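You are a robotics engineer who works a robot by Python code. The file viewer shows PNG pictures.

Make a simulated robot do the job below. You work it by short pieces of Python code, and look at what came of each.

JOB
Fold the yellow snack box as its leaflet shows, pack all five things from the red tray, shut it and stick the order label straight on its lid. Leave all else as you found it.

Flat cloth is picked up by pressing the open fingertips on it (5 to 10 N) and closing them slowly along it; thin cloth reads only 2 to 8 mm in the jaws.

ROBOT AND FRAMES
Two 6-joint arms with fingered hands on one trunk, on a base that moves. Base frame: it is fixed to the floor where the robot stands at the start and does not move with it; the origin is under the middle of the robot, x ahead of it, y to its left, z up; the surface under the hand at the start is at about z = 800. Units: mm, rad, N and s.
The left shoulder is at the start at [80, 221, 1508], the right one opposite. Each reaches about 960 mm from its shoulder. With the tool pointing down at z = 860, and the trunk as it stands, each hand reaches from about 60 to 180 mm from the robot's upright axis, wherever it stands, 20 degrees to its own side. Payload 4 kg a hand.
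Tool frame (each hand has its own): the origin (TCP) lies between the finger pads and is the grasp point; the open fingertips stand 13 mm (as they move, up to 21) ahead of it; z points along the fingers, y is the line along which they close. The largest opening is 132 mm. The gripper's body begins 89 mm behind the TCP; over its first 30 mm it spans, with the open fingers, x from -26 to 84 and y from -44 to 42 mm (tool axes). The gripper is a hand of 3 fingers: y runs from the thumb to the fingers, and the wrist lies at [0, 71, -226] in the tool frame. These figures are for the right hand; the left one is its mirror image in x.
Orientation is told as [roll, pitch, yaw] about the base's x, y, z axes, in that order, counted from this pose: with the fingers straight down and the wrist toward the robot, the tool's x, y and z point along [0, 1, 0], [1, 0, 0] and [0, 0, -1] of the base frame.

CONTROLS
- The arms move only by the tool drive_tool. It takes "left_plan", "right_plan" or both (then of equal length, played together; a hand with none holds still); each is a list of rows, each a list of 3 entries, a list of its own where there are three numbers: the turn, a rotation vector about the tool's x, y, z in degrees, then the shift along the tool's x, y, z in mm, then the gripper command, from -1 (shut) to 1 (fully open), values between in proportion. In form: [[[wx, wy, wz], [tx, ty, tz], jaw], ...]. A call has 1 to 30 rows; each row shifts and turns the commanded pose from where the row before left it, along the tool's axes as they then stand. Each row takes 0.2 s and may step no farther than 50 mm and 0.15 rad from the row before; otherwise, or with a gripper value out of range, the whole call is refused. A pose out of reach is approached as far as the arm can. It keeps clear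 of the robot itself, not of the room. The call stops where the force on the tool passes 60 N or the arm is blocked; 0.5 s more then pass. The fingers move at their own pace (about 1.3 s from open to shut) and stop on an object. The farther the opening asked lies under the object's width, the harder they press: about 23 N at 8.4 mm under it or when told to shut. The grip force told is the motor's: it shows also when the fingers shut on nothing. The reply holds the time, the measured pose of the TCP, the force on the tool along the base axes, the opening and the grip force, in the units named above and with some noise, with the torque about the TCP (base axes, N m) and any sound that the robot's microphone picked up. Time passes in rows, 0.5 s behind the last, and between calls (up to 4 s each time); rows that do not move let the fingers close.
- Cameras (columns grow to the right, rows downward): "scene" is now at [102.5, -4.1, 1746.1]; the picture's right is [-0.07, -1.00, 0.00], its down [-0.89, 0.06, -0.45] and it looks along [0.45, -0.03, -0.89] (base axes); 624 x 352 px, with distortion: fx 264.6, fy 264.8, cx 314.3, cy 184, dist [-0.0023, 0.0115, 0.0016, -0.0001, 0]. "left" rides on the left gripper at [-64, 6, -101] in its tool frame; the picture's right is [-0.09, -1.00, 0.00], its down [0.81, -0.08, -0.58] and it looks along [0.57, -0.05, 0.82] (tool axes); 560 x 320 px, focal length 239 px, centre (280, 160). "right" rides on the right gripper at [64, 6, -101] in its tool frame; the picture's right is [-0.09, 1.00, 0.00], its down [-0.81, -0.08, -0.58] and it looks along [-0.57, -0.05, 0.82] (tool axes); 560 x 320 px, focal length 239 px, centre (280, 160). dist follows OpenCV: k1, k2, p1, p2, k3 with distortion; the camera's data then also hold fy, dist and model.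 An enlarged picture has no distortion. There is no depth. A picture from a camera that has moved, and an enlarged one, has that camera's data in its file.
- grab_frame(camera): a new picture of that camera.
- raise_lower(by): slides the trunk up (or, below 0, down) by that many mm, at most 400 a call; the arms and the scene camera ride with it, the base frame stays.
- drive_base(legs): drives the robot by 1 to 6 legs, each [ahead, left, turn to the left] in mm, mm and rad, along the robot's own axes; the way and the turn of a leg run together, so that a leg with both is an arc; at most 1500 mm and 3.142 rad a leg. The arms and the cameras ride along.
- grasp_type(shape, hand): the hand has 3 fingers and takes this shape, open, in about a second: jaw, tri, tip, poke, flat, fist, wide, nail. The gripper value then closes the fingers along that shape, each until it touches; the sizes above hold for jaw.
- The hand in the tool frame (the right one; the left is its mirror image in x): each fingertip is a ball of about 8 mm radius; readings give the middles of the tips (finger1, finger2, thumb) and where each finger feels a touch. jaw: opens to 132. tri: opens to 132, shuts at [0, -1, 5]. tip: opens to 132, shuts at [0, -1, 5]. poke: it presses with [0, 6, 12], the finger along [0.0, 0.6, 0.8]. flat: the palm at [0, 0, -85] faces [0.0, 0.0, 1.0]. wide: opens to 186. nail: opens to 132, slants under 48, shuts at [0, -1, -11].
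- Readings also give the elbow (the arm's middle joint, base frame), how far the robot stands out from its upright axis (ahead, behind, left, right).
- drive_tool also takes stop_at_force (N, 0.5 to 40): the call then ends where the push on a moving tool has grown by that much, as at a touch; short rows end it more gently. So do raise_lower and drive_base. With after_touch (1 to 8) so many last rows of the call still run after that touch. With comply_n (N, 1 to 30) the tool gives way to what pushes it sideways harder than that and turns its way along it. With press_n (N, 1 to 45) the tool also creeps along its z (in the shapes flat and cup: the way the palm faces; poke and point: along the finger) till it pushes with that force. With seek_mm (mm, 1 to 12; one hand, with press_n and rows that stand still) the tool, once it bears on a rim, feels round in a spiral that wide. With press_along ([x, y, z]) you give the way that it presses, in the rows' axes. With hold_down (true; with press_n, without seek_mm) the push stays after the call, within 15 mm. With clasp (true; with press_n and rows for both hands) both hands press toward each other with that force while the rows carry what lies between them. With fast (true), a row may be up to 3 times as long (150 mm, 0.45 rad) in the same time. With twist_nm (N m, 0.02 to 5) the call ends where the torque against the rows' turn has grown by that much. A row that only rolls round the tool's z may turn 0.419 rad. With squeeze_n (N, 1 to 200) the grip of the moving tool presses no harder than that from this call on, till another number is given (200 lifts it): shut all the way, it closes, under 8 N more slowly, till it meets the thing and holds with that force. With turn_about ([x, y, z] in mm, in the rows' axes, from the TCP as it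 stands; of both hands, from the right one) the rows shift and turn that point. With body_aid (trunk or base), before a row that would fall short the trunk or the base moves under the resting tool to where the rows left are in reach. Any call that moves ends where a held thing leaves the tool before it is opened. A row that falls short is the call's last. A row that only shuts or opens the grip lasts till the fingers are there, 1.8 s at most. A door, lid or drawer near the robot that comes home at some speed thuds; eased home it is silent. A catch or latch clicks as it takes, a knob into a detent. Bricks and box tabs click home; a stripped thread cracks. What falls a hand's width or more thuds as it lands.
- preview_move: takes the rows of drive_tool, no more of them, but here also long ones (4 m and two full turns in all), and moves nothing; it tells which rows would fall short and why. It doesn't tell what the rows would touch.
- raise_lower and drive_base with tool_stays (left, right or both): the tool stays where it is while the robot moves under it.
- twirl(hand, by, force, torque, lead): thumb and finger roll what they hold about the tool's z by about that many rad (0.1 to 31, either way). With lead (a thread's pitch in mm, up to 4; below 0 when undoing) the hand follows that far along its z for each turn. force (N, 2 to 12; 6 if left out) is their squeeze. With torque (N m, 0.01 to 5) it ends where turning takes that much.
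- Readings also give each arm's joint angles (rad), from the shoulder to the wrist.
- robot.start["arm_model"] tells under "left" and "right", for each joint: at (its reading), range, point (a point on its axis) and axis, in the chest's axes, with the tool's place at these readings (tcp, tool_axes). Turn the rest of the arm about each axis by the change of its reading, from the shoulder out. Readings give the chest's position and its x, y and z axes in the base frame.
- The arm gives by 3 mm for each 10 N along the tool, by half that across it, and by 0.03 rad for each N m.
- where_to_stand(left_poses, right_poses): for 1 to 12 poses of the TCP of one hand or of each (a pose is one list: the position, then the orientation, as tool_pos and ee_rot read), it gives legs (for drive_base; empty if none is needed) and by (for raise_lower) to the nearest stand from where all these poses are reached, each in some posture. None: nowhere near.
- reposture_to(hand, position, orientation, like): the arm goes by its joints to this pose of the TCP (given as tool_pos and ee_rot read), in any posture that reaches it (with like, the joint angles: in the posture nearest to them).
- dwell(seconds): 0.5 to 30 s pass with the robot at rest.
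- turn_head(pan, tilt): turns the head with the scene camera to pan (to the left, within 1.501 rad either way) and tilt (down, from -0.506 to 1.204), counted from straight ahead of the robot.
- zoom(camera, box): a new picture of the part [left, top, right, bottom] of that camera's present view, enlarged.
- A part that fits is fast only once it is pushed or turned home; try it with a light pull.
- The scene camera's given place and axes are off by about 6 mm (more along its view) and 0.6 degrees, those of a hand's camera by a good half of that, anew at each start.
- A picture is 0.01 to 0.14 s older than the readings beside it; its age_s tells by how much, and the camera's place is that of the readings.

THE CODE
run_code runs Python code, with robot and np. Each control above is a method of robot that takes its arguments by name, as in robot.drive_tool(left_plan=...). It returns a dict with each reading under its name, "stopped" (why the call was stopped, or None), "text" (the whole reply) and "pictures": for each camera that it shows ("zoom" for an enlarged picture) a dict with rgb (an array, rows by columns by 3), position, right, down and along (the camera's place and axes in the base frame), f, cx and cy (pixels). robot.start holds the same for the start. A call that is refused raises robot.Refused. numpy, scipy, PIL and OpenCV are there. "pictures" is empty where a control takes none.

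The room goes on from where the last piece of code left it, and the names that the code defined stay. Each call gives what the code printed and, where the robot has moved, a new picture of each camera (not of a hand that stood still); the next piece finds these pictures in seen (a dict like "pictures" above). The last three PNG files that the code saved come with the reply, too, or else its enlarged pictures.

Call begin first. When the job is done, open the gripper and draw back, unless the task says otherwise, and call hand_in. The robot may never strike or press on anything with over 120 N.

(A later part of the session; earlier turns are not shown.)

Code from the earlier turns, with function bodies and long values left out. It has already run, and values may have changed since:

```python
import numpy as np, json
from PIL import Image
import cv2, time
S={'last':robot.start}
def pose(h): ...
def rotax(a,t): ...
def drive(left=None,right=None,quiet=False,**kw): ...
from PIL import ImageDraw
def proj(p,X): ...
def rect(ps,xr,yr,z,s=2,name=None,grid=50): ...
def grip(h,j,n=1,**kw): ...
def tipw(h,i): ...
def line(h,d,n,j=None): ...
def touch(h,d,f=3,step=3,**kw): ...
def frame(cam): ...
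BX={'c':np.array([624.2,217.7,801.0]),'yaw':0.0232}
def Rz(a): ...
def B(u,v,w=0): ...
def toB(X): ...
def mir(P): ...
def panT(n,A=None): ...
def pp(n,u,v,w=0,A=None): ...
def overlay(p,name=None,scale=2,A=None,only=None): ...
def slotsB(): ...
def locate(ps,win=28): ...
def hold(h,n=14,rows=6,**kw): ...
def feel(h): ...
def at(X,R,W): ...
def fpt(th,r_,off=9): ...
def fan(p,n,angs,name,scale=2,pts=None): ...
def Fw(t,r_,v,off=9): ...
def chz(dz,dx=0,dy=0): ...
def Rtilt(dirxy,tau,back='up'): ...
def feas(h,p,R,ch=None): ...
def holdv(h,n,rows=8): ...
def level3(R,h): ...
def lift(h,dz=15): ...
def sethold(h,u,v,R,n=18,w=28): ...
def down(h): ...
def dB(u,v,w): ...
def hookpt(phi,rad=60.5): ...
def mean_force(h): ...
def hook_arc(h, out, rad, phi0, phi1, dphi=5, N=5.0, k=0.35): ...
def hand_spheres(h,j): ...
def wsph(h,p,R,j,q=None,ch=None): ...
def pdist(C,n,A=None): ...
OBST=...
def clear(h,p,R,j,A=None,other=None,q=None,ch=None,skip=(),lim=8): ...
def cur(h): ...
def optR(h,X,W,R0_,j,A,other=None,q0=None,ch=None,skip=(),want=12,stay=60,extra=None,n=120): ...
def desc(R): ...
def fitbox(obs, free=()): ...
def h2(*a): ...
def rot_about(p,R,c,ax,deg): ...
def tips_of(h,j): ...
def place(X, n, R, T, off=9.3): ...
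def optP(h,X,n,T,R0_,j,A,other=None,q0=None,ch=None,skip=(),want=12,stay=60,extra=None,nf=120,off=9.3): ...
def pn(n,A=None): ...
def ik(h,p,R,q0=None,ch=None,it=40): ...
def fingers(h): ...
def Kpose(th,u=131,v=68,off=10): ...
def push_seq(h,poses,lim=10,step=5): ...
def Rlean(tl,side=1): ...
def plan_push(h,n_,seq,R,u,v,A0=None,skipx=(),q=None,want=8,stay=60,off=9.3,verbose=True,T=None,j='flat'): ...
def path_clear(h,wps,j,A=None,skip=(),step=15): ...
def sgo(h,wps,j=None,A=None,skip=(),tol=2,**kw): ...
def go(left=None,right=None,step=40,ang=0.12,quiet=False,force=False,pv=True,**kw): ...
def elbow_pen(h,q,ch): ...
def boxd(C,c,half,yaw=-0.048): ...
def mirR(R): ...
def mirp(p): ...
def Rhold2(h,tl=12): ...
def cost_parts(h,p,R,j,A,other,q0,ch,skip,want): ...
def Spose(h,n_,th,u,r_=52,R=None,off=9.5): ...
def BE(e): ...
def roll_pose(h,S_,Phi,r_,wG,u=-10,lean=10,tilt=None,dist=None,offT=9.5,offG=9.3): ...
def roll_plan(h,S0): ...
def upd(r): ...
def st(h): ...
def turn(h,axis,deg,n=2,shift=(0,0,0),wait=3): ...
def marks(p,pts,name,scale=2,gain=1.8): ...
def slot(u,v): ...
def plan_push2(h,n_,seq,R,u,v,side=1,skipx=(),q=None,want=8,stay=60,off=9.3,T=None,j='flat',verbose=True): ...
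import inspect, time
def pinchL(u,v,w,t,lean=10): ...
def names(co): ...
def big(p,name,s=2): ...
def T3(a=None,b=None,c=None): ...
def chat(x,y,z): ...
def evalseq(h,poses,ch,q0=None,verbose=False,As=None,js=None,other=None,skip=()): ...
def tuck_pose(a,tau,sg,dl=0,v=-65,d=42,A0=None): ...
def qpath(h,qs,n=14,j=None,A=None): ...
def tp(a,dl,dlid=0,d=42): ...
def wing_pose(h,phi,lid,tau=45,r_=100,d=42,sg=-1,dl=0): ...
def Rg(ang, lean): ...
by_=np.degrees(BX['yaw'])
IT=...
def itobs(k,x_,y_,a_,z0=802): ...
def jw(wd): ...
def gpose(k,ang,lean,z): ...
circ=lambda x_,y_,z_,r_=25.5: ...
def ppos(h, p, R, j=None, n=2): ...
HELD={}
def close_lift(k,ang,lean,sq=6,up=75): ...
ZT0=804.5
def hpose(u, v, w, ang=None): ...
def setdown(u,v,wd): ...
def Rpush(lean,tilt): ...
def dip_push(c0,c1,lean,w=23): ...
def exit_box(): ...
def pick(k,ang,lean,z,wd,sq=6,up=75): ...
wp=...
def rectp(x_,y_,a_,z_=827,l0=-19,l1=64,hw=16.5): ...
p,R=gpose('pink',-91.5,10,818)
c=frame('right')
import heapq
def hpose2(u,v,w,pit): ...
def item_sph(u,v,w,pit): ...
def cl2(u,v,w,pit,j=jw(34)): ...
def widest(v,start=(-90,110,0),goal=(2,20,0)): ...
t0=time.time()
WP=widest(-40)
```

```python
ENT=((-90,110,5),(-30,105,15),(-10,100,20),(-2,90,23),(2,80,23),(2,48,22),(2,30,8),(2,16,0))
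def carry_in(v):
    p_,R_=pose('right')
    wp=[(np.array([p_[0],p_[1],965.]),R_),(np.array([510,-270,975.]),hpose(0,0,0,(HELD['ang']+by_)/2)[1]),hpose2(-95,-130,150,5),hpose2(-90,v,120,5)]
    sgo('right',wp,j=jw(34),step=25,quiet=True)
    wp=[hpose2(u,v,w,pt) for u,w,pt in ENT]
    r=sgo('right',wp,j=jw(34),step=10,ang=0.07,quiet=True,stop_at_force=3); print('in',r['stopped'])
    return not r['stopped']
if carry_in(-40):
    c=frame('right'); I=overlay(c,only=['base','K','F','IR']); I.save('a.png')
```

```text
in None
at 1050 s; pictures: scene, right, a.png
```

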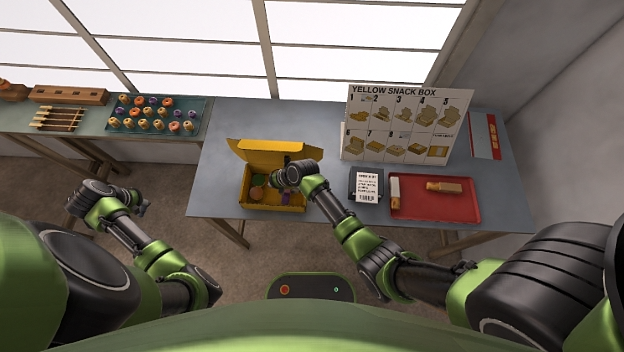

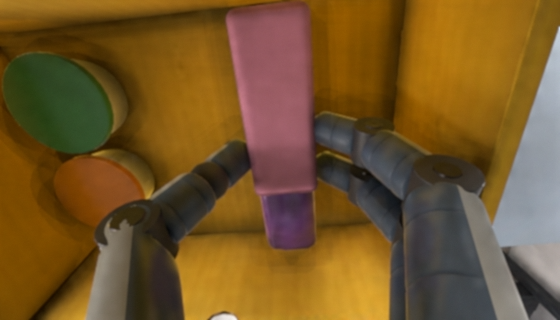

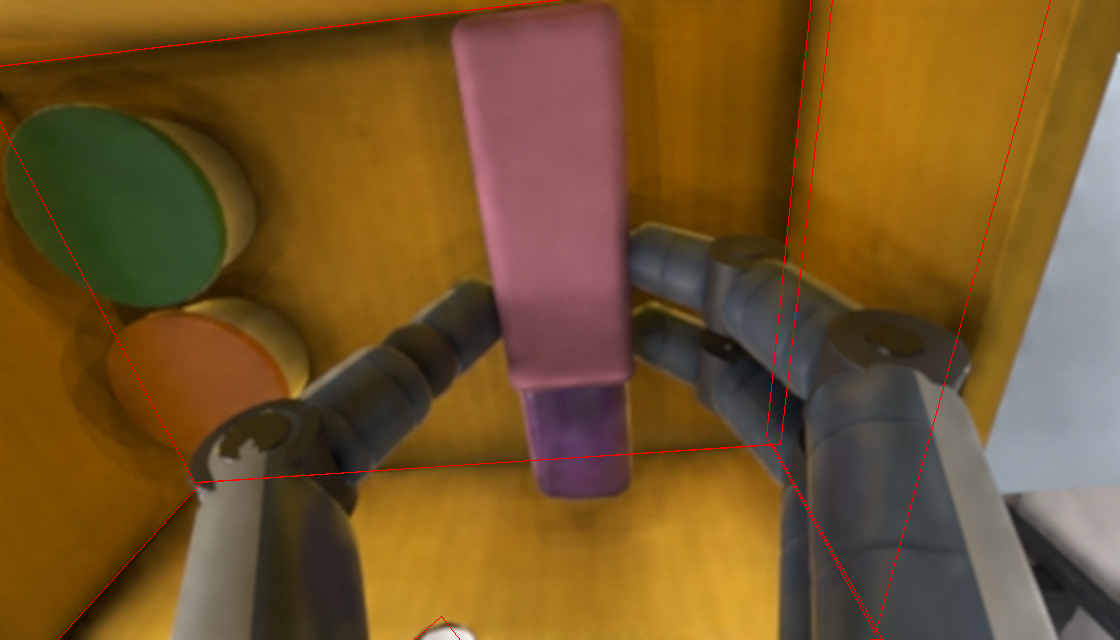

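```python
FT=[0,8,5]
def turon_push(v0,v1,u=4,w=21.5,tilt=-15):
    R=Rpush(8,tilt); a=v0+16.5+20; b=v1+16.5+10.5
    wp=[(at(B(u,a,50),R,FT),R,-1),(at(B(u,a,w),R,FT),R,-1)]; e=(at(B(u,b,w),R,FT),R,-1)
    pc=path_clear('right',wp+[e],-1); print(pc)
    assert not pc or min(v[0] for v in pc.values())>1.5
    go(right=wp[:1],step=15,quiet=True); grip('right',-1,4); ppos('right',*wp[0]); r=go(right=wp[1:],step=8,quiet=True,stop_at_force=3); print(r['stopped'])
    r=go(right=[e],step=4,quiet=True,stop_at_force=4); print(r['stopped'],np.round([toB(tipw('right',i)) for i in (0,1)],1).tolist())
    drive(right=line('right',dB(0,6,0),2)+line('right',dB(-4,0,30),3),quiet=True)
def rectB(u,v,da=0): 
    X=B(u,v,0); return rectp(X[0],X[1],by_+da,z_=X[2]+24)
if setdown(4,-40,40):
    lift('right',28); c=frame('right'); marks(c,[rectB(4,-40)],'a.png',gain=1.2)
    turon_push(-40,-81)
    c=frame('right'); marks(c,[rectB(4,-81)],'b.png',gain=1.2)
```

```text
set True [  4.7 -40.1   1.7] [0.  0.1 0.3]
[  3.9 -41.1  22.8] F [-0.1  0.   0.1] w 39.6 gf 0.1
{'tuck': (4.1, 'wr'), 'orange': (5.1, 't1')}
None
None [[14.8, -48.2, 21.7], [-8.9, -50.8, 19.3]]
at 1067 s; pictures: scene, right, a.png, b.png
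```

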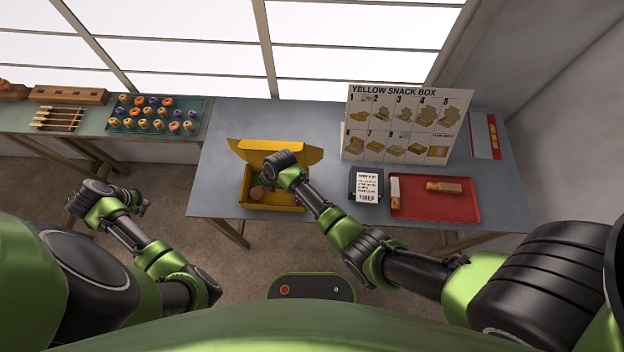

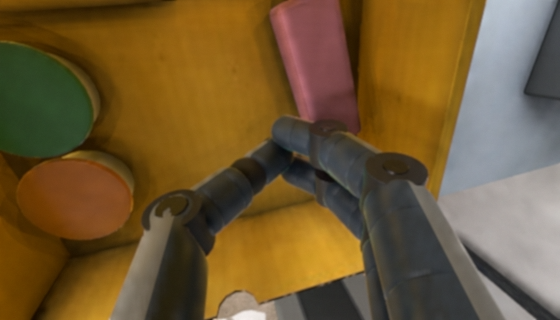

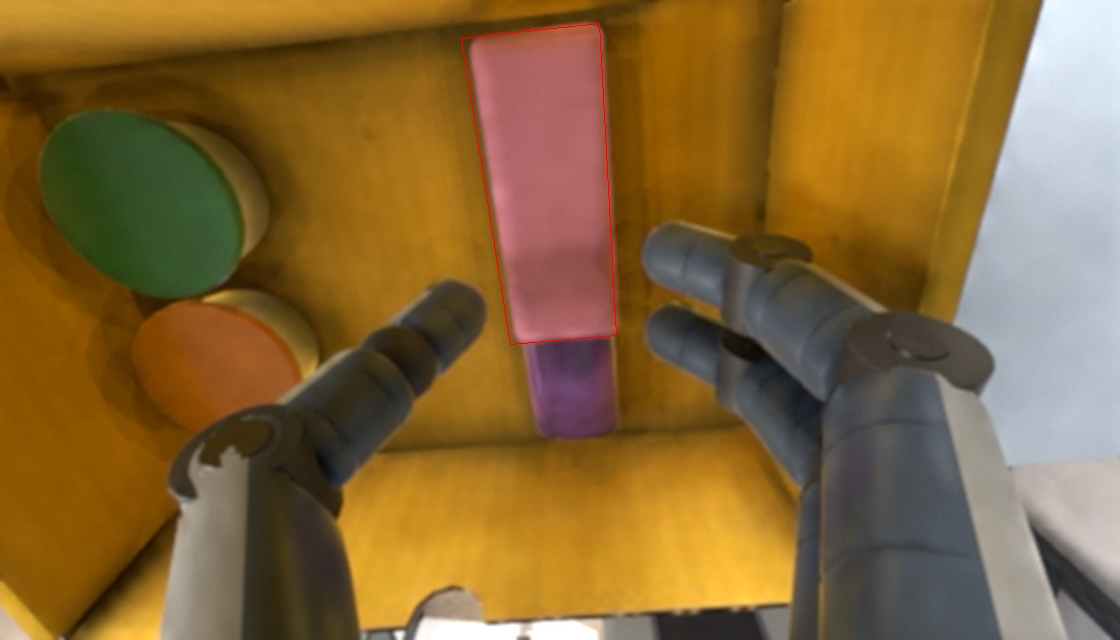

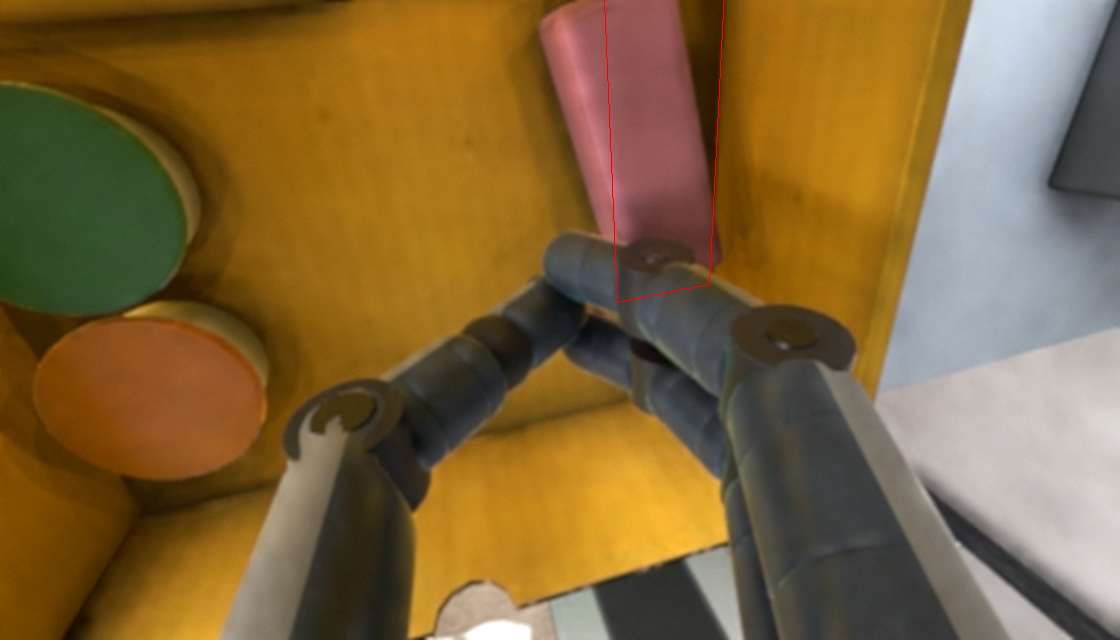

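```python
def rectbox(ps,w,name,s=4,ur=(-85,85),vr=(-125,125),grid=20):
    H=int((ur[1]-ur[0])*s);Wd=int((vr[1]-vr[0])*s); vv,uu=np.mgrid[0:H,0:Wd]
    X=np.c_[(ur[1]-vv/s).ravel(),(vr[1]-uu/s).ravel(),np.full(H*Wd,float(w))]@Rz(BX['yaw']).T+BX['c']
    p=ps; m=proj(p,X).reshape(H,Wd,2).astype(np.float32)
    im=cv2.remap(np.asarray(p['rgb']).astype(np.uint8),m[...,0]-0.5,m[...,1]-0.5,cv2.INTER_CUBIC)
    I=Image.fromarray(np.clip(im*1.3,0,255).astype(np.uint8)); D=ImageDraw.Draw(I,'RGBA')
    for u in range(int(np.ceil(ur[0]/grid)*grid),ur[1],grid): D.line([(0,(ur[1]-u)*s),(Wd,(ur[1]-u)*s)],fill=(0,0,255,60)); D.text((2,(ur[1]-u)*s),str(u),fill=(255,255,255))
    for v in range(int(np.ceil(vr[0]/grid)*grid),vr[1],grid): D.line([((vr[1]-v)*s,0),((vr[1]-v)*s,H)],fill=(0,0,255,60)); D.text(((vr[1]-v)*s+2,2),str(v),fill=(255,255,255))
    I.save(name)
sgo('right',[(B(-5,-15,85),Rg(by_,24),0.2)],j=0.2,quiet=True)
c=frame('right'); rectbox(c,24,'a.png'); overlay(c,'b.png',only=['base','K','F','IR','IL'])
```

```text
at 1070 s; pictures: scene, right, a.png, b.png
```

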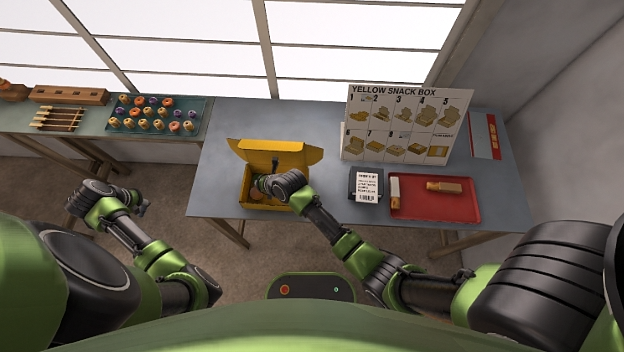

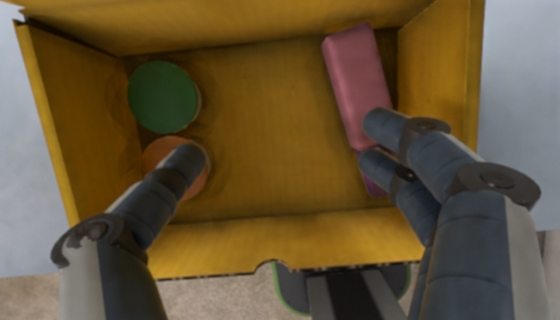

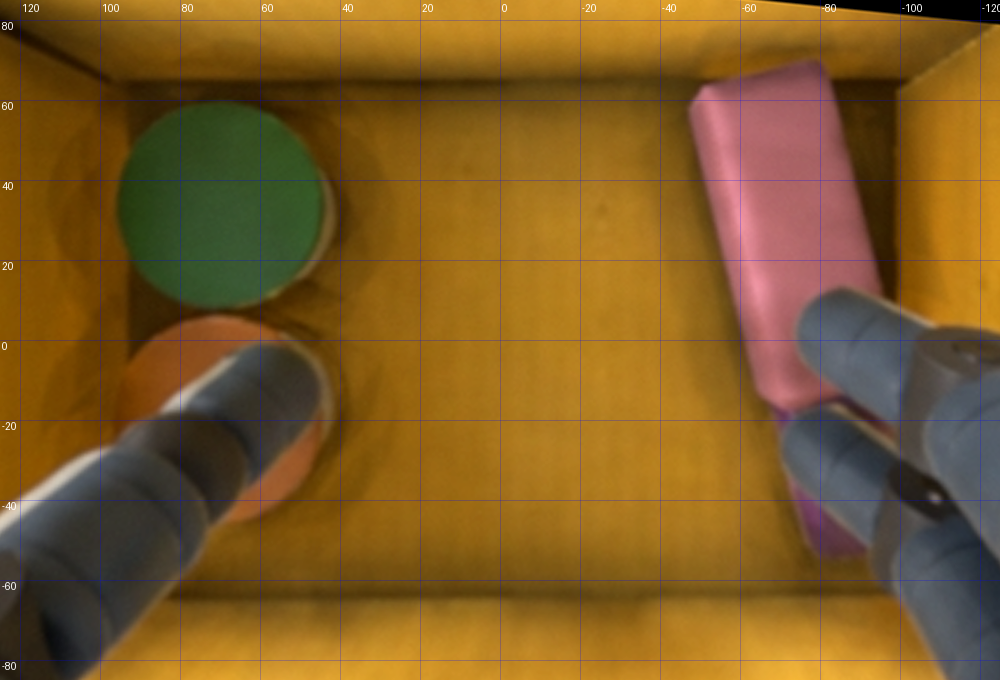

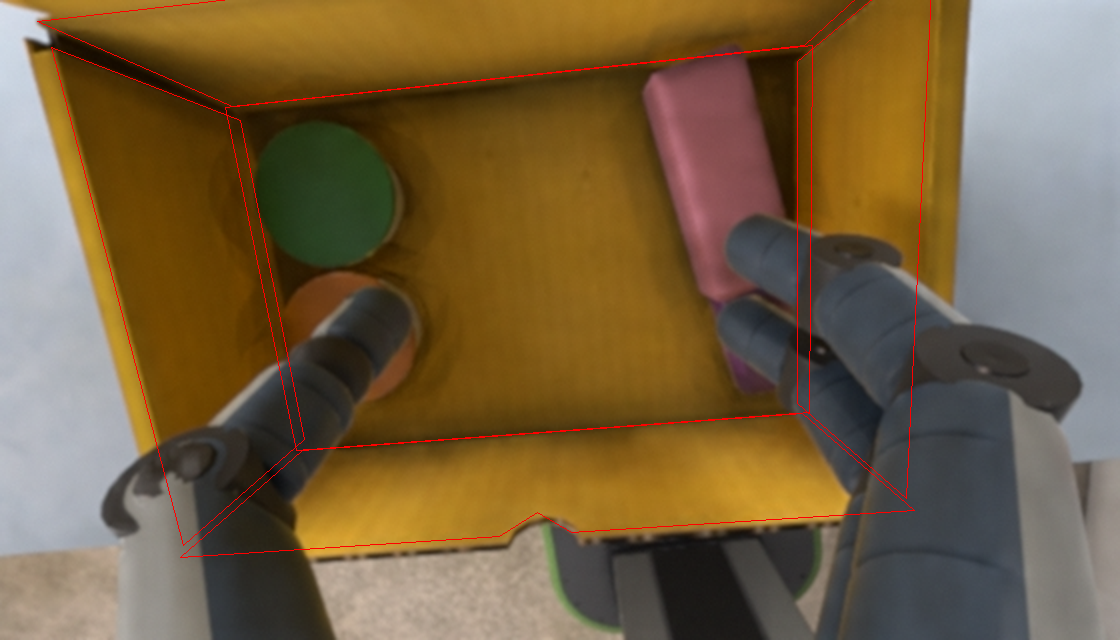

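```python
def nudge(u,va,vb,lean=22,yaw=-18,w=23,tilt=-10):
    R=Rz(np.radians(yaw))@Rpush(lean,tilt); F1=[12,8,5]
    wp=[(at(B(u,va,50),R,F1),R,-1),(at(B(u,va,w),R,F1),R,-1)]; e=(at(B(u,vb,w),R,F1),R,-1)
    pc=path_clear('right',wp+[e],-1); print(pc)
    assert not pc or min(v[0] for v in pc.values())>1.5
    go(right=wp[:1],step=15,quiet=True); grip('right',-1,4); ppos('right',*wp[0]); r=go(right=wp[1:],step=8,quiet=True,stop_at_force=3); print(r['stopped'])
    r=go(right=[e],step=3,quiet=True,stop_at_force=4); print(r['stopped'],np.round([toB(tipw('right',i)) for i in (0,1)],1).tolist())
    drive(right=line('right',dB(0,6,0),2)+line('right',dB(-8,0,30),3),quiet=True)
def look(v=20):
    sgo('right',[(B(-5,v,85),Rg(by_,24),0.9)],j=0.9,quiet=True)
    c=frame('right'); rectbox(c,24,'a.png'); return c
nudge(42,-32,-57)
c=look(0)
```

```text
{'lid': (5.7, 'cam'), 'base': (4.8, 'ftip'), 'table': (7.7, 'ftip')}
None
None [[42.5, -50.3, 22.7], [22.7, -44.4, 12.6]]
Traceback (most recent call last):
  File "code168", line 13, in <module>
    c=look(0)
  File "code168", line 10, in look
    sgo('right',[(B(-5,v,85),Rg(by_,24),0.9)],j=0.9,quiet=True)
    ~~~^^^^^^^^^^^^^^^^^^^^^^^^^^^^^^^^^^^^^^^^^^^^^^^^^^^^^^^^
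  File "code67", line 13, in sgo
    if w and min(v[0] for v in w.values())<tol: raise RuntimeError('not clear %s'%w)
                                                ^^^^^^^^^^^^^^^^^^^^^^^^^^^^^^^^^^^^
RuntimeError: not clear {'eKR': (6.8, 'ftip'), 'SR': (6.8, 'ftip'), 'TR': (0.6, 'ftip'), 'IR': (0.3, 'ftip')}
at 1079 s; pictures: scene, right
```

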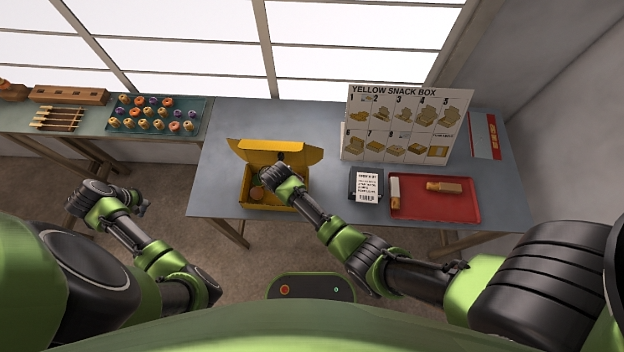

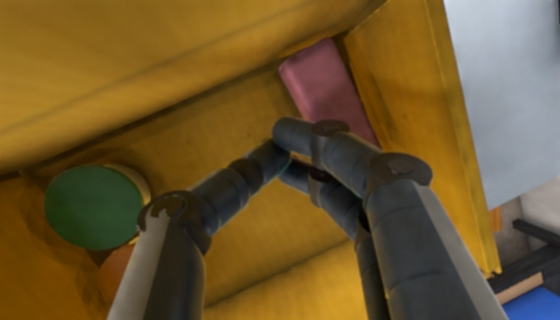

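```python
def look(v=0):
    sgo('right',[(B(-5,v,85),Rg(by_,24))],quiet=True); grip('right',0.9,3)
    c=frame('right'); rectbox(c,24,'a.png'); return c
c=look(-10)
```

```text
at 1082 s; pictures: scene, right, a.png
```

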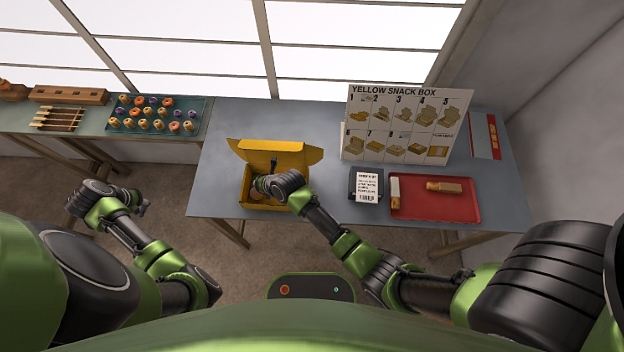

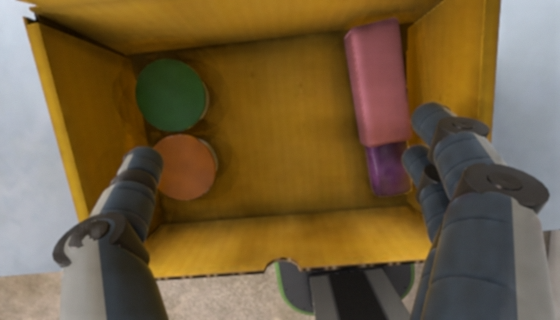

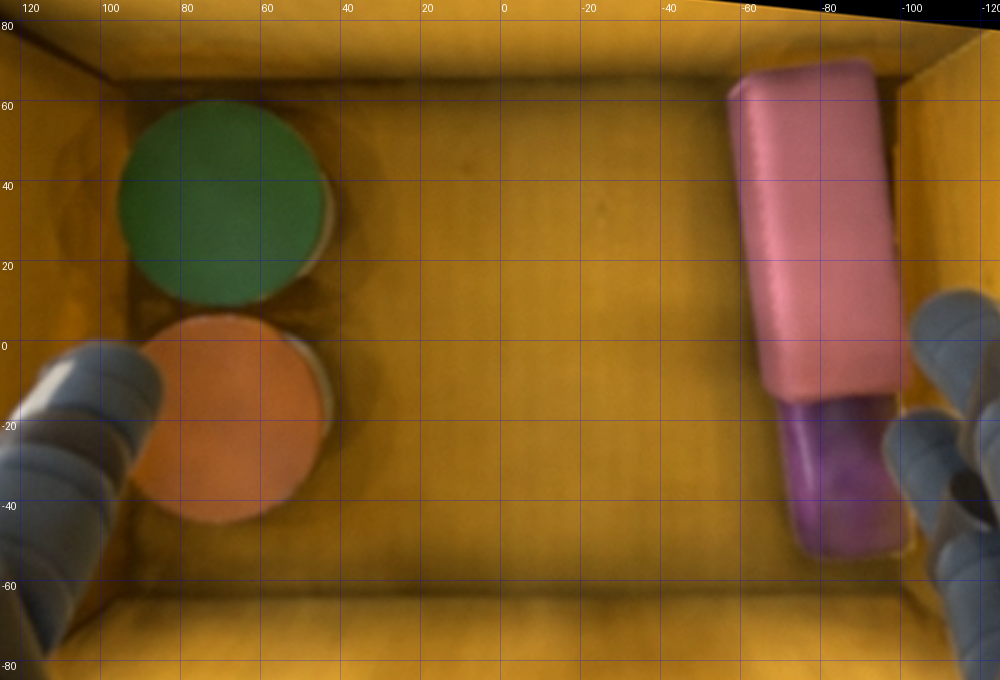

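```python
nudge(46,-40,-61.5)
c=look(-10)
```

```text
{'lid': (1.7, 'cam'), 'base': (4.8, 'ftip'), 'table': (7.7, 'ftip')}
None
None [[47.3, -56.7, 24.9], [25.7, -51.4, 15.6]]
at 1094 s; pictures: scene, a.png
```

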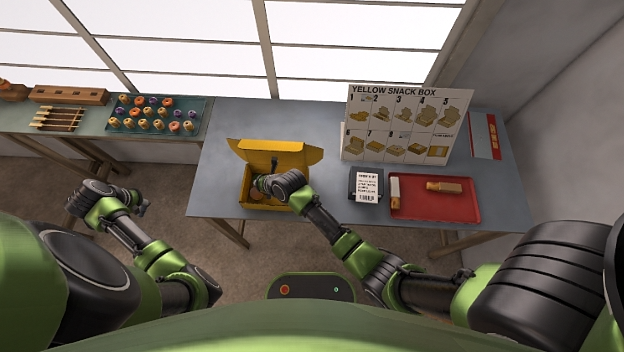

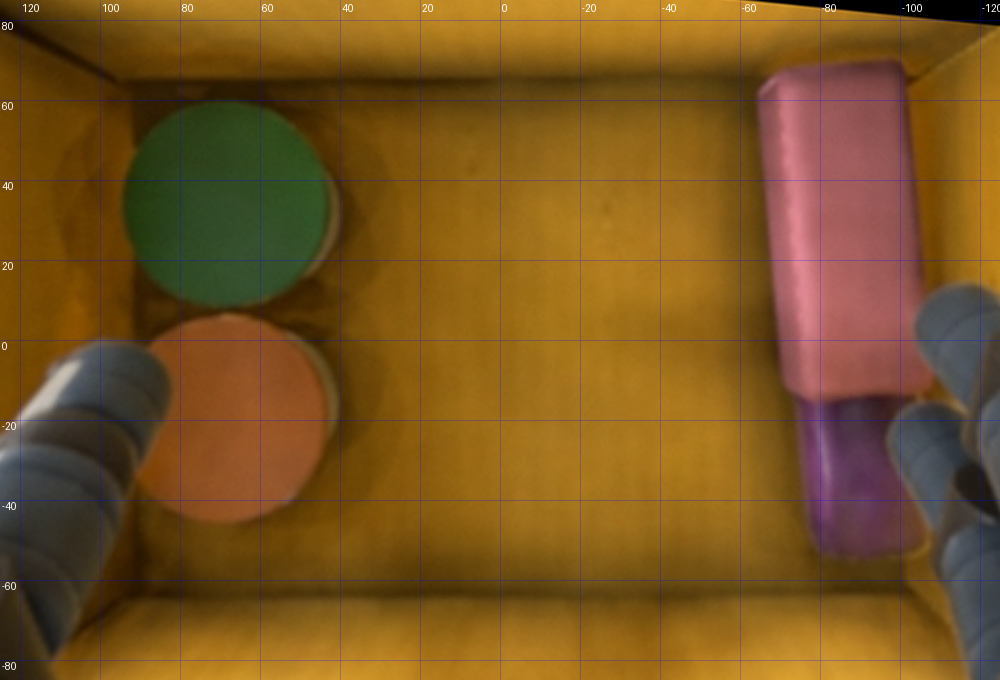

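```python
grip('right',-0.75,3); ft=np.array(S['last']['right_fingertips']); FM=ft[:2].mean(0); print(ft)
OBST['pink']=(B(7,-88,12.5),[62,16.5,11.5,Rz(BX['yaw']+0.07)])
R=Rpush(8,-30)
wp=[(at(B(-2,-60,70),R,FM),R),(at(B(3,-86,52),R,FM),R),(at(B(3,-86,39),R,FM),R)]
print(path_clear('right',wp,-0.75))
sgo('right',wp,j=-0.75,step=10,quiet=True); ppos('right',*wp[-1])
r=touch('right',[0,0,-10],2.5,1,quiet=True); print(r['stopped'],feel('right'),np.round([toB(tipw('right',i)) for i in range(3)],1).tolist())
c=frame('right'); rectbox(c,24,'a.png')
```

```text
[[ 11.9  16.1   5.3]
 [-12.1  16.9   5.8]
 [ -0.3 -16.9   5.2]]
{'TR': (5.8, 'f1'), 'IR': (5.6, 'f1'), 'tuck': (6.4, 'wr'), 'pink': (5.8, 'ftip')}
stopped in row 7 (right hand): the force on the tool changed by as much as was asked; the commanded pose now lies on the row's line, as far along as the tool got ['right_touch: [-, [-15.3, 14.7, 14.0], -]'] [[13.9, -85.5, 37.1], [-9.8, -88.2, 34.3], [1.6, -57.8, 19.2]]
at 1102 s; pictures: scene, right, a.png
```

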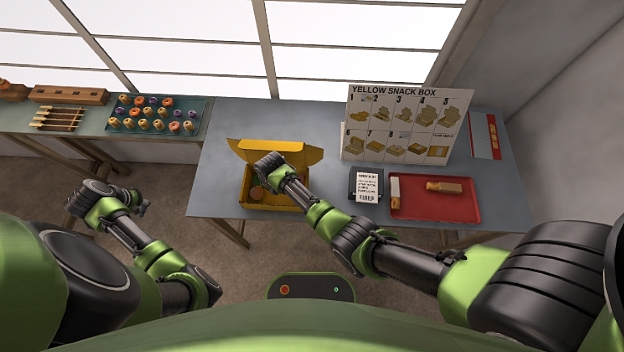

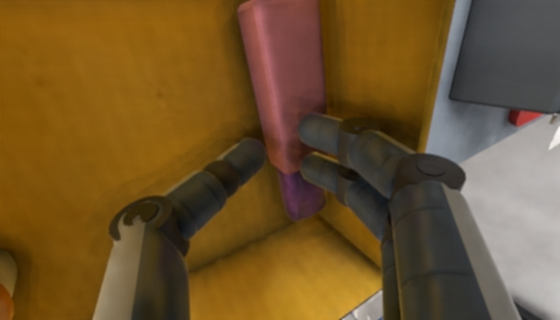

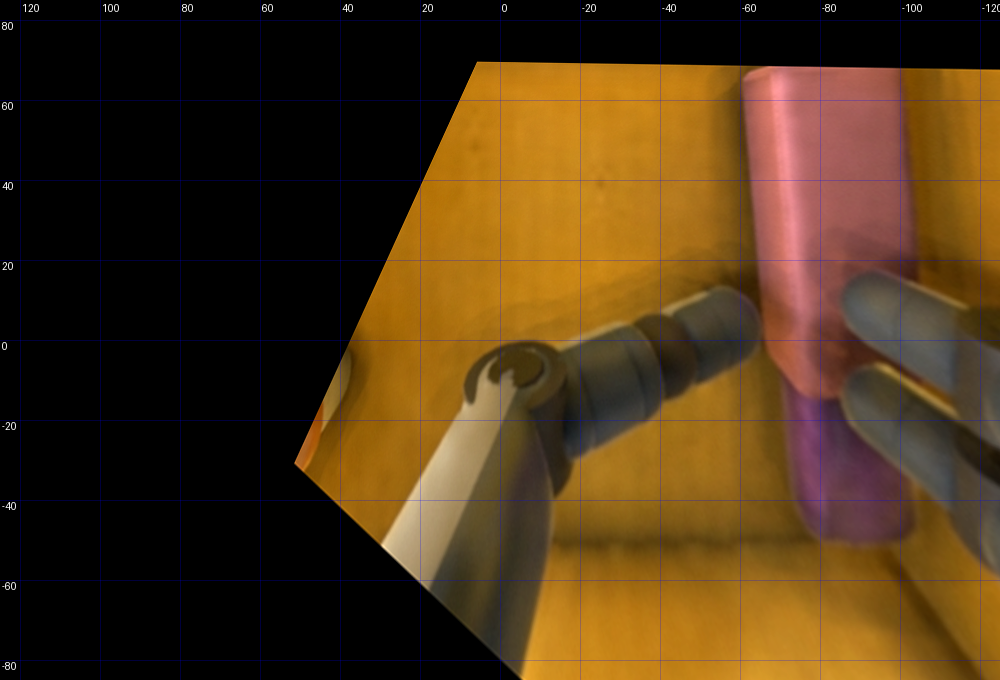

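```python
dn=(pose('right')[1].T@[0,0,-1]).tolist()
r=drive(right=line('right',[0,0,0],4),press_n=3,press_along=dn,quiet=True); st('right')
r=drive(right=line('right',dB(0,10,0),10)+line('right',[0,0,0],2),press_n=3,press_along=dn,quiet=True); st('right'); print(feel('right'),np.round([toB(tipw('right',i)) for i in range(3)],1).tolist())
lift('right',20)
c=look(-10)
```

```text
[  1.2 -69.5  32.1] F [-0.   0.   1.8] w 17.3 gf 0.1
[  4.4 -58.9  32. ] F [-0.4 -1.   3. ] w 16.9 gf 0.0
['right_touch: [-, [-16.1, 14.2, 13.6], -]'] [[16.9, -74.6, 37.0], [-6.7, -74.9, 33.6], [4.7, -46.9, 19.0]]
at 1110 s; pictures: scene, right, a.png
```

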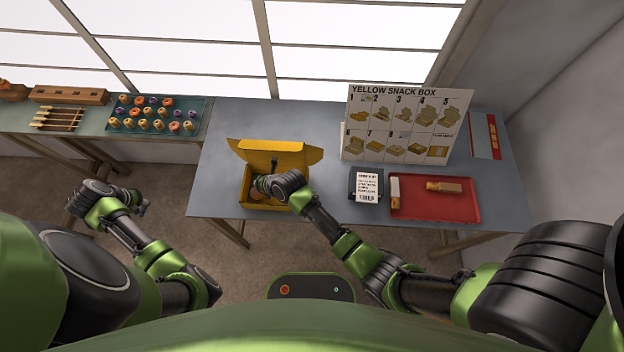

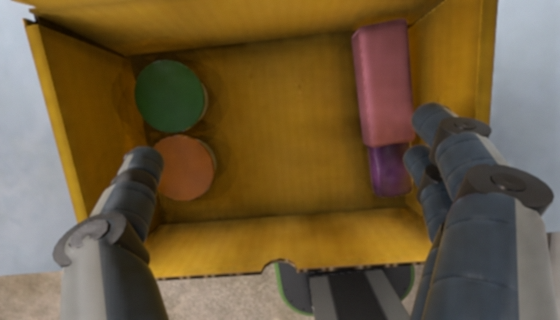

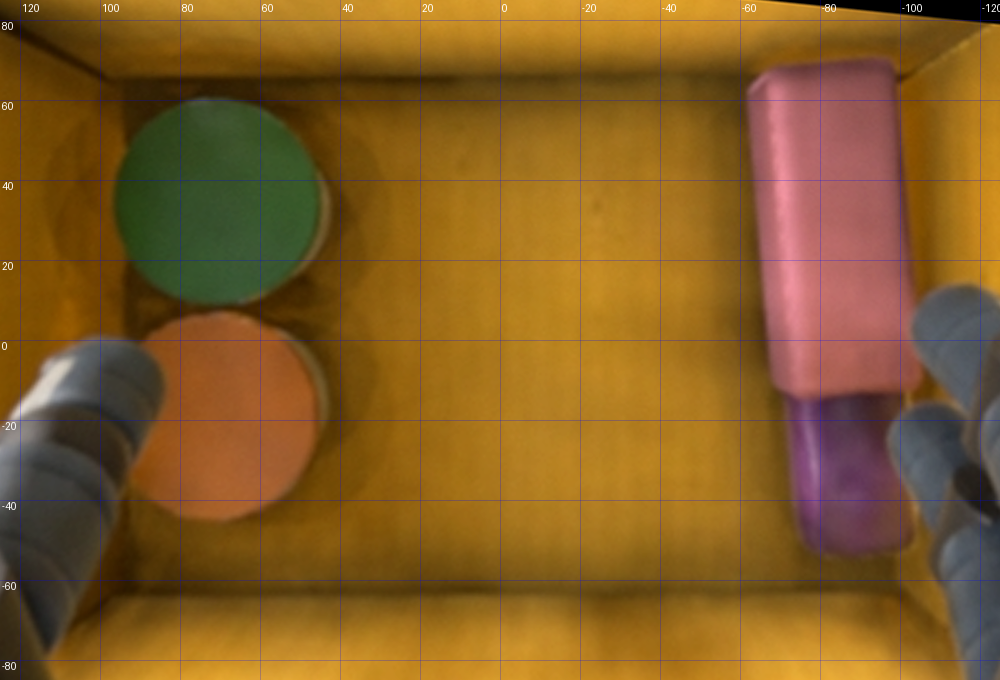

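```python
BX['c']=BX['c']+dB(0.5,-1.2,0)
OBST['pink']=(B(8,-84,12.5),[62,16.5,11.5,Rz(BX['yaw']+0.07)])
grip('right',jw(46),2)
exit_box()
p,R=gpose('brown',-95.3,10,818)
sgo('right',[(np.array([520,-250,975.]),Rg(-45,14),jw(46)),(p+[0,0,140],R),(p+[0,0,70],R)],j=jw(46),quiet=True)
c=frame('right'); marks(c,[rectp(*IT[k]) for k in ('brown','white')],'b.png',gain=1)
ok=pick('brown',-95.3,10,817.5,46,sq=7)
HELD['c']=HELD['c']+HELD['Rp'].T@np.array([0,0,ZT0-802])
```

```text
clear (2.7, {'tray': (2.7, 'ftip')})
down None [-1.8 -0.8  3.3] []
[  54.3 -635.5   23.7] F [-0.1  0.   0.1] w 28.3 gf 7.4
['right_touch: [[10.6, 16.9, 4.6], [-11.7, 17.7, 4.6], [0.2, -16.0, 4.1]]']
weight [ 0.   -0.13  0.31] 28.3 7.0 ['right_touch: [[10.4, 17.0, 5.0], [-11.9, 17.0, 4.6], [0.6, -16.5, 3.7]]']
at 1131 s; pictures: scene, right, b.png
```

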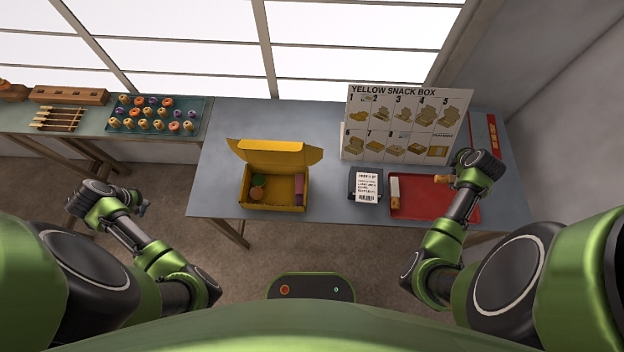

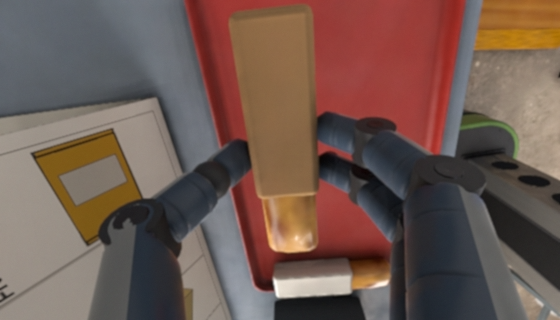

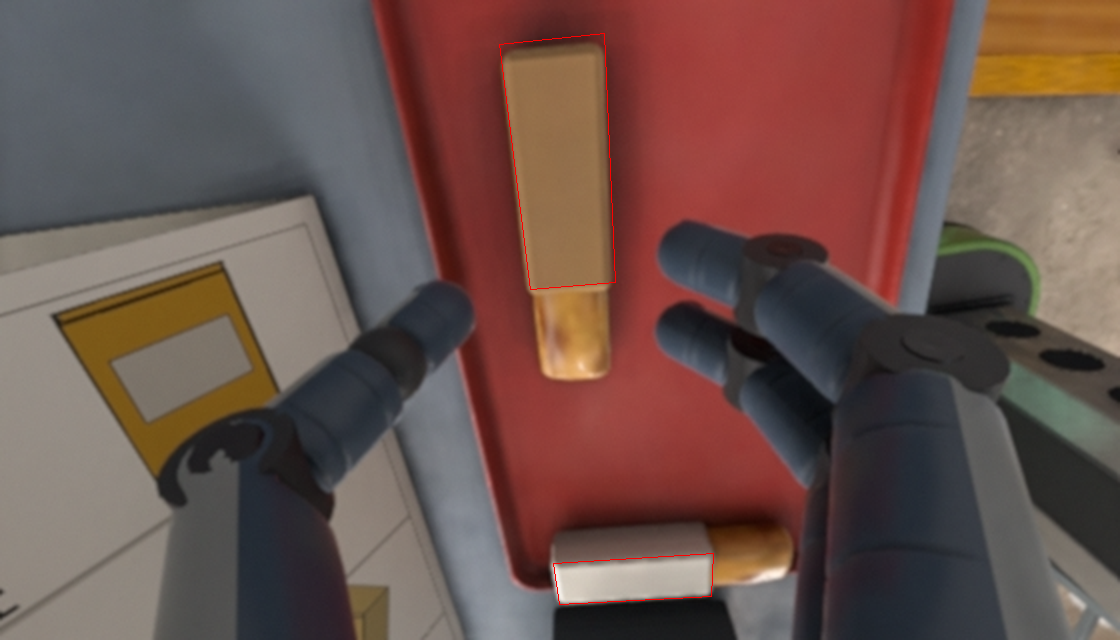

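```python
def turon_push(v0,v1,u=6,w=21.5,tilt=-12,yaw=-9):
    R=Rz(np.radians(yaw))@Rpush(11,tilt); a=v0+16.5+19; b=v1+16.5+10.5
    wp=[(at(B(u,a,50),R,FT),R,-1),(at(B(u,a,w),R,FT),R,-1)]; e=(at(B(u,b,w),R,FT),R,-1)
    pc=path_clear('right',wp+[e],-1); print(pc)
    assert not pc or min(v[0] for k,v in pc.items() if k not in('green','orange'))>1.5
    go(right=wp[:1],step=15,quiet=True); grip('right',-1,4); ppos('right',*wp[0]); r=go(right=wp[1:],step=8,quiet=True,stop_at_force=3); print(r['stopped'])
    r=go(right=[e],step=3,quiet=True,stop_at_force=4); print(r['stopped'],np.round([toB(tipw('right',i)) for i in (0,1)],1).tolist())
    drive(right=line('right',dB(0,5,0),2)+line('right',dB(-4,0,30),3),quiet=True)
if carry_in(-22) and setdown(6,-22,37):
    lift('right',28); c=frame('right'); marks(c,[rectB(5,-22)],'b.png',gain=1.2)
```

```text
in None
set True [  5.5 -21.3   1.5] [ 0.6 -0.7 -0.2]
[  6.1 -22.9  21.8] F [-0.   0.3  0.2] w 36.2 gf 0.1
at 1151 s; pictures: scene, right, b.png
```

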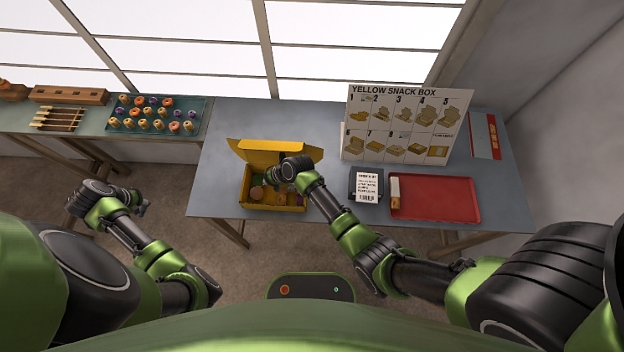

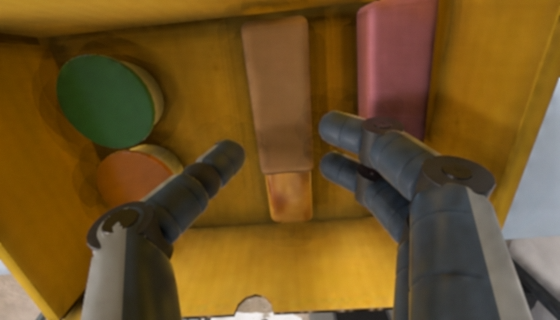

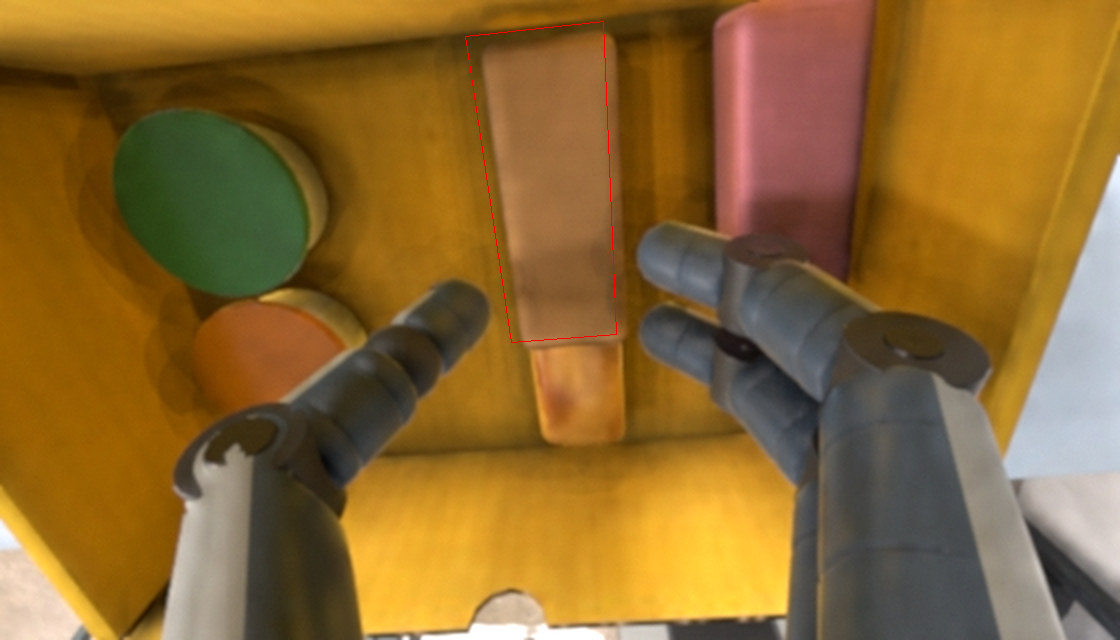

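```python
turon_push(-25,-42.5)
c=look(-10)
```

```text
{'green': (0.8, 't1'), 'orange': (0.6, 't1')}
Traceback (most recent call last):
  File "code175", line 1, in <module>
    turon_push(-25,-42.5)
    ~~~~~~~~~~^^^^^^^^^^^
  File "code174", line 5, in turon_push
    assert not pc or min(v[0] for k,v in pc.items() if k not in('green','orange'))>1.5
                     ~~~^^^^^^^^^^^^^^^^^^^^^^^^^^^^^^^^^^^^^^^^^^^^^^^^^^^^^^^^^^
ValueError: min() iterable argument is empty
at 1151 s; pictures: none, as the robot has not moved
```

```python
def turon_push(v0,v1,u=6,w=21.5,tilt=-8,yaw=-9):
    R=Rz(np.radians(yaw))@Rpush(11,tilt); a=v0+16.5+19; b=v1+16.5+10.5
    wp=[(at(B(u,a,50),R,FT),R,-1),(at(B(u,a,w),R,FT),R,-1)]; e=(at(B(u,b,w),R,FT),R,-1)
    pc=path_clear('right',wp+[e],-1); print(pc)
    assert min([9]+[v[0] for k,v in pc.items() if k not in('green','orange')])>1.5
    go(right=wp[:1],step=15,quiet=True); grip('right',-1,4); ppos('right',*wp[0]); r=go(right=wp[1:],step=8,quiet=True,stop_at_force=3); print(r['stopped'])
    r=go(right=[e],step=3,quiet=True,stop_at_force=4); print(r['stopped'],np.round([toB(tipw('right',i)) for i in (0,1)],1).tolist())
    drive(right=line('right',dB(0,5,0),2)+line('right',dB(-4,0,30),3),quiet=True)
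turon_push(-25,-42.5)
c=look(-10)
```

```text
{'green': (2.9, 't1'), 'orange': (2.5, 't1')}
None
None [[18.0, -14.1, 23.7], [-4.2, -10.2, 19.2]]
at 1162 s; pictures: scene, right, a.png
```

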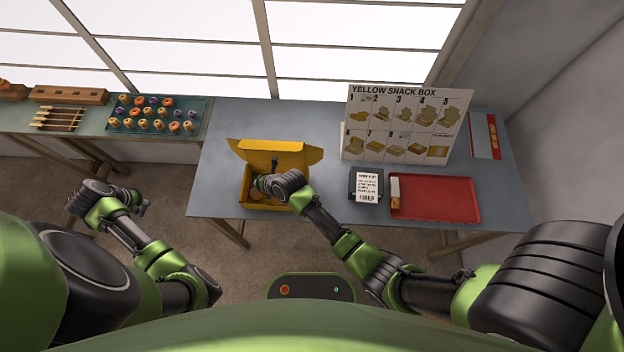

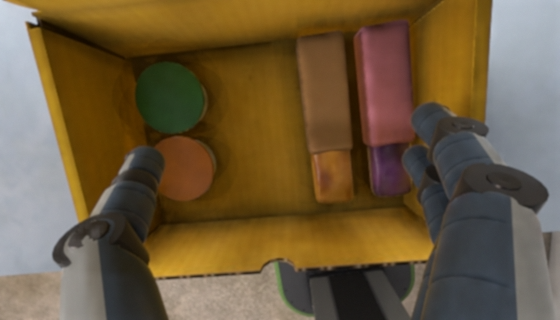

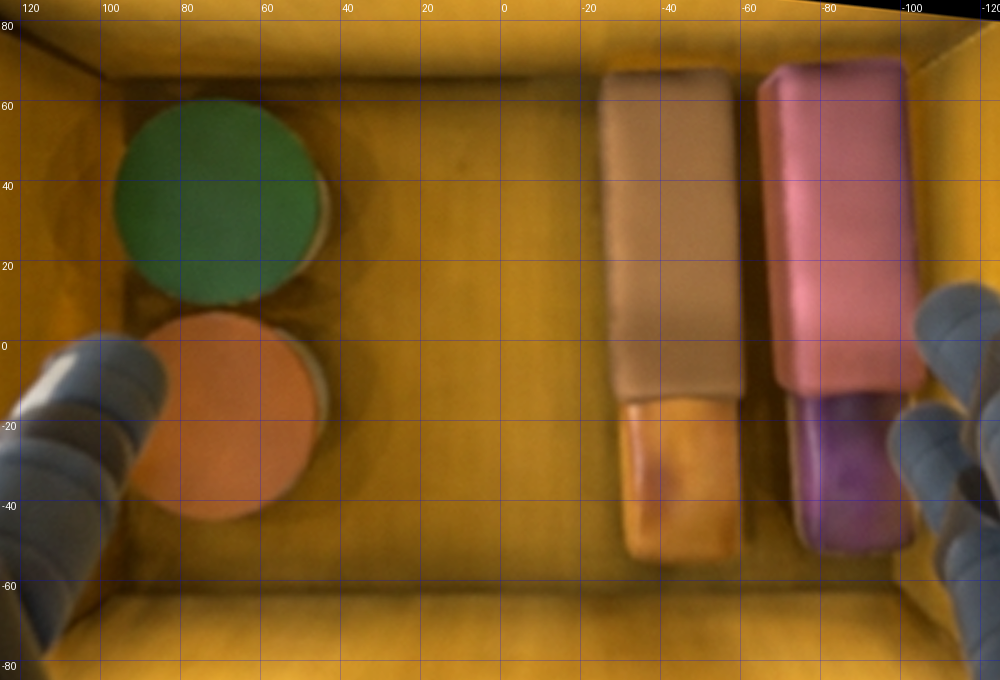

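```python
OBST['brown']=(B(6,-43,12.5),[62,16.5,11.5,Rz(BX['yaw']+0.03)])
grip('right',0.3,2); exit_box()
R=Rg(-4.5,12); THo=np.array([0,-75,4.]); yv=-R[:,1]; yv[2]=0
X0=np.array([573,-276.8,823.])+yv*(16.5+8+5)
wp=[(np.array([520,-250,975.]),Rg(-10,14),1.0),(at(X0+[0,0,90],R,THo),R),(at(X0+[0,0,25],R,THo),R)]
print(path_clear('right',wp+[(at(X0,R,THo),R)],1.0))
sgo('right',wp,j=1.0,quiet=True); ppos('right',*wp[-1]); print(S['last']['right_fingertips'],tipw('right',2),X0)
c=frame('right'); marks(c,[rectp(*IT['white']),circ(*X0,8)],'b.png',gain=1)
```

```text
{'white': (3.3, 't2'), 'tray': (7.0, 'ftip'), 'rimL': (5.8, 'ttip')}
[[12.0, 73.7, 5.0], [-12.3, 74.1, 4.8], [0.5, -75.2, 4.2]] [ 575.70488098 -248.03176308  847.85298095] [ 575.31454332 -247.39093865  823.        ]
at 1171 s; pictures: scene, right, b.png
```

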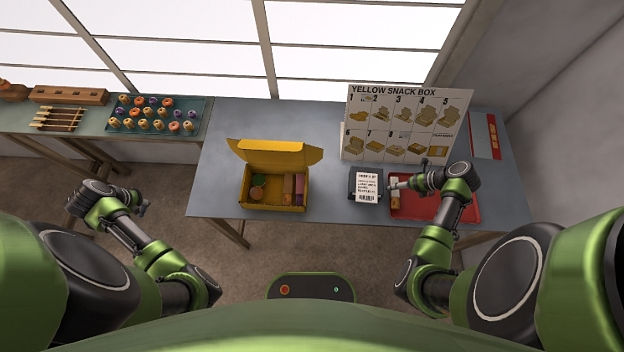

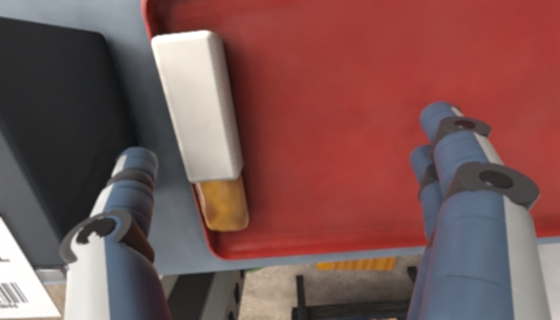

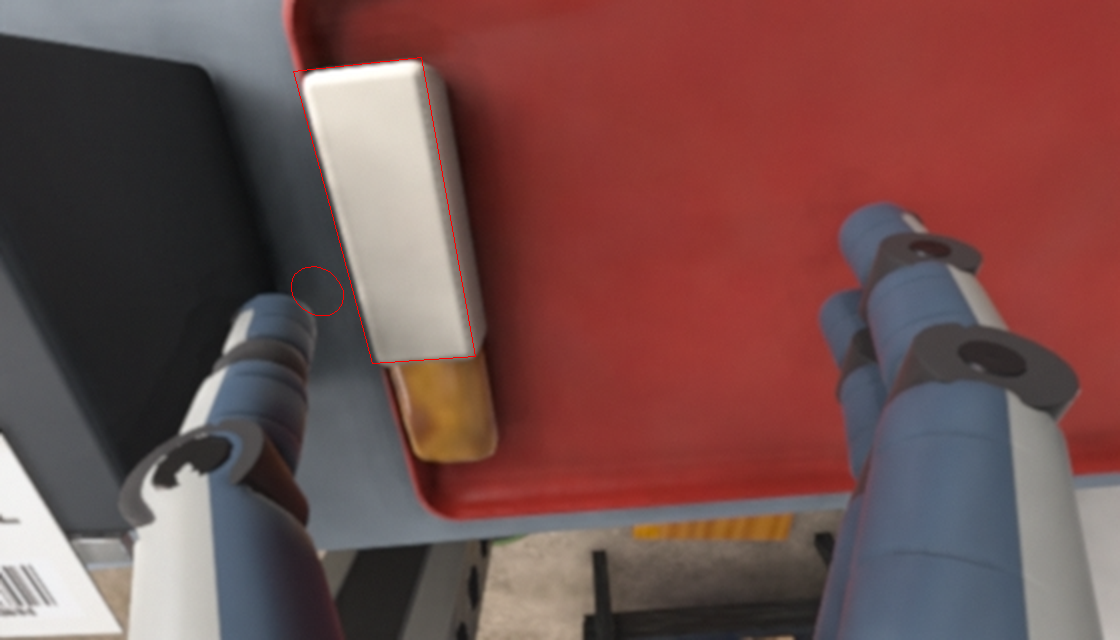

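```python
X1=X0+[0,0,2.8]
r=go(right=[(at(X1,R,THo),R)],step=4,quiet=True,stop_at_force=3); print(r['stopped'],tipw('right',2))
r=upd(robot.dwell(seconds=0.5)); print(tipw('right',2))
r=drive(right=line('right',-yv*20,7)+line('right',-yv*25+[0,0,-3],8),quiet=True,stop_at_force=4); print(r['stopped'],tipw('right',2),feel('right'))
drive(right=line('right',yv*6,2)+line('right',[0,0,60],4),quiet=True)
c=frame('right'); rect([c],(450,680),(-420,-220),827,s=4,name='a.png',grid=20)
```

```text
None [ 575.00931083 -248.60279175  827.23799306]
[ 575.00931083 -248.60279175  827.13799306]
None [ 571.40966593 -293.79868265  821.31318696] []
at 1178 s; pictures: scene, right, a.png
```

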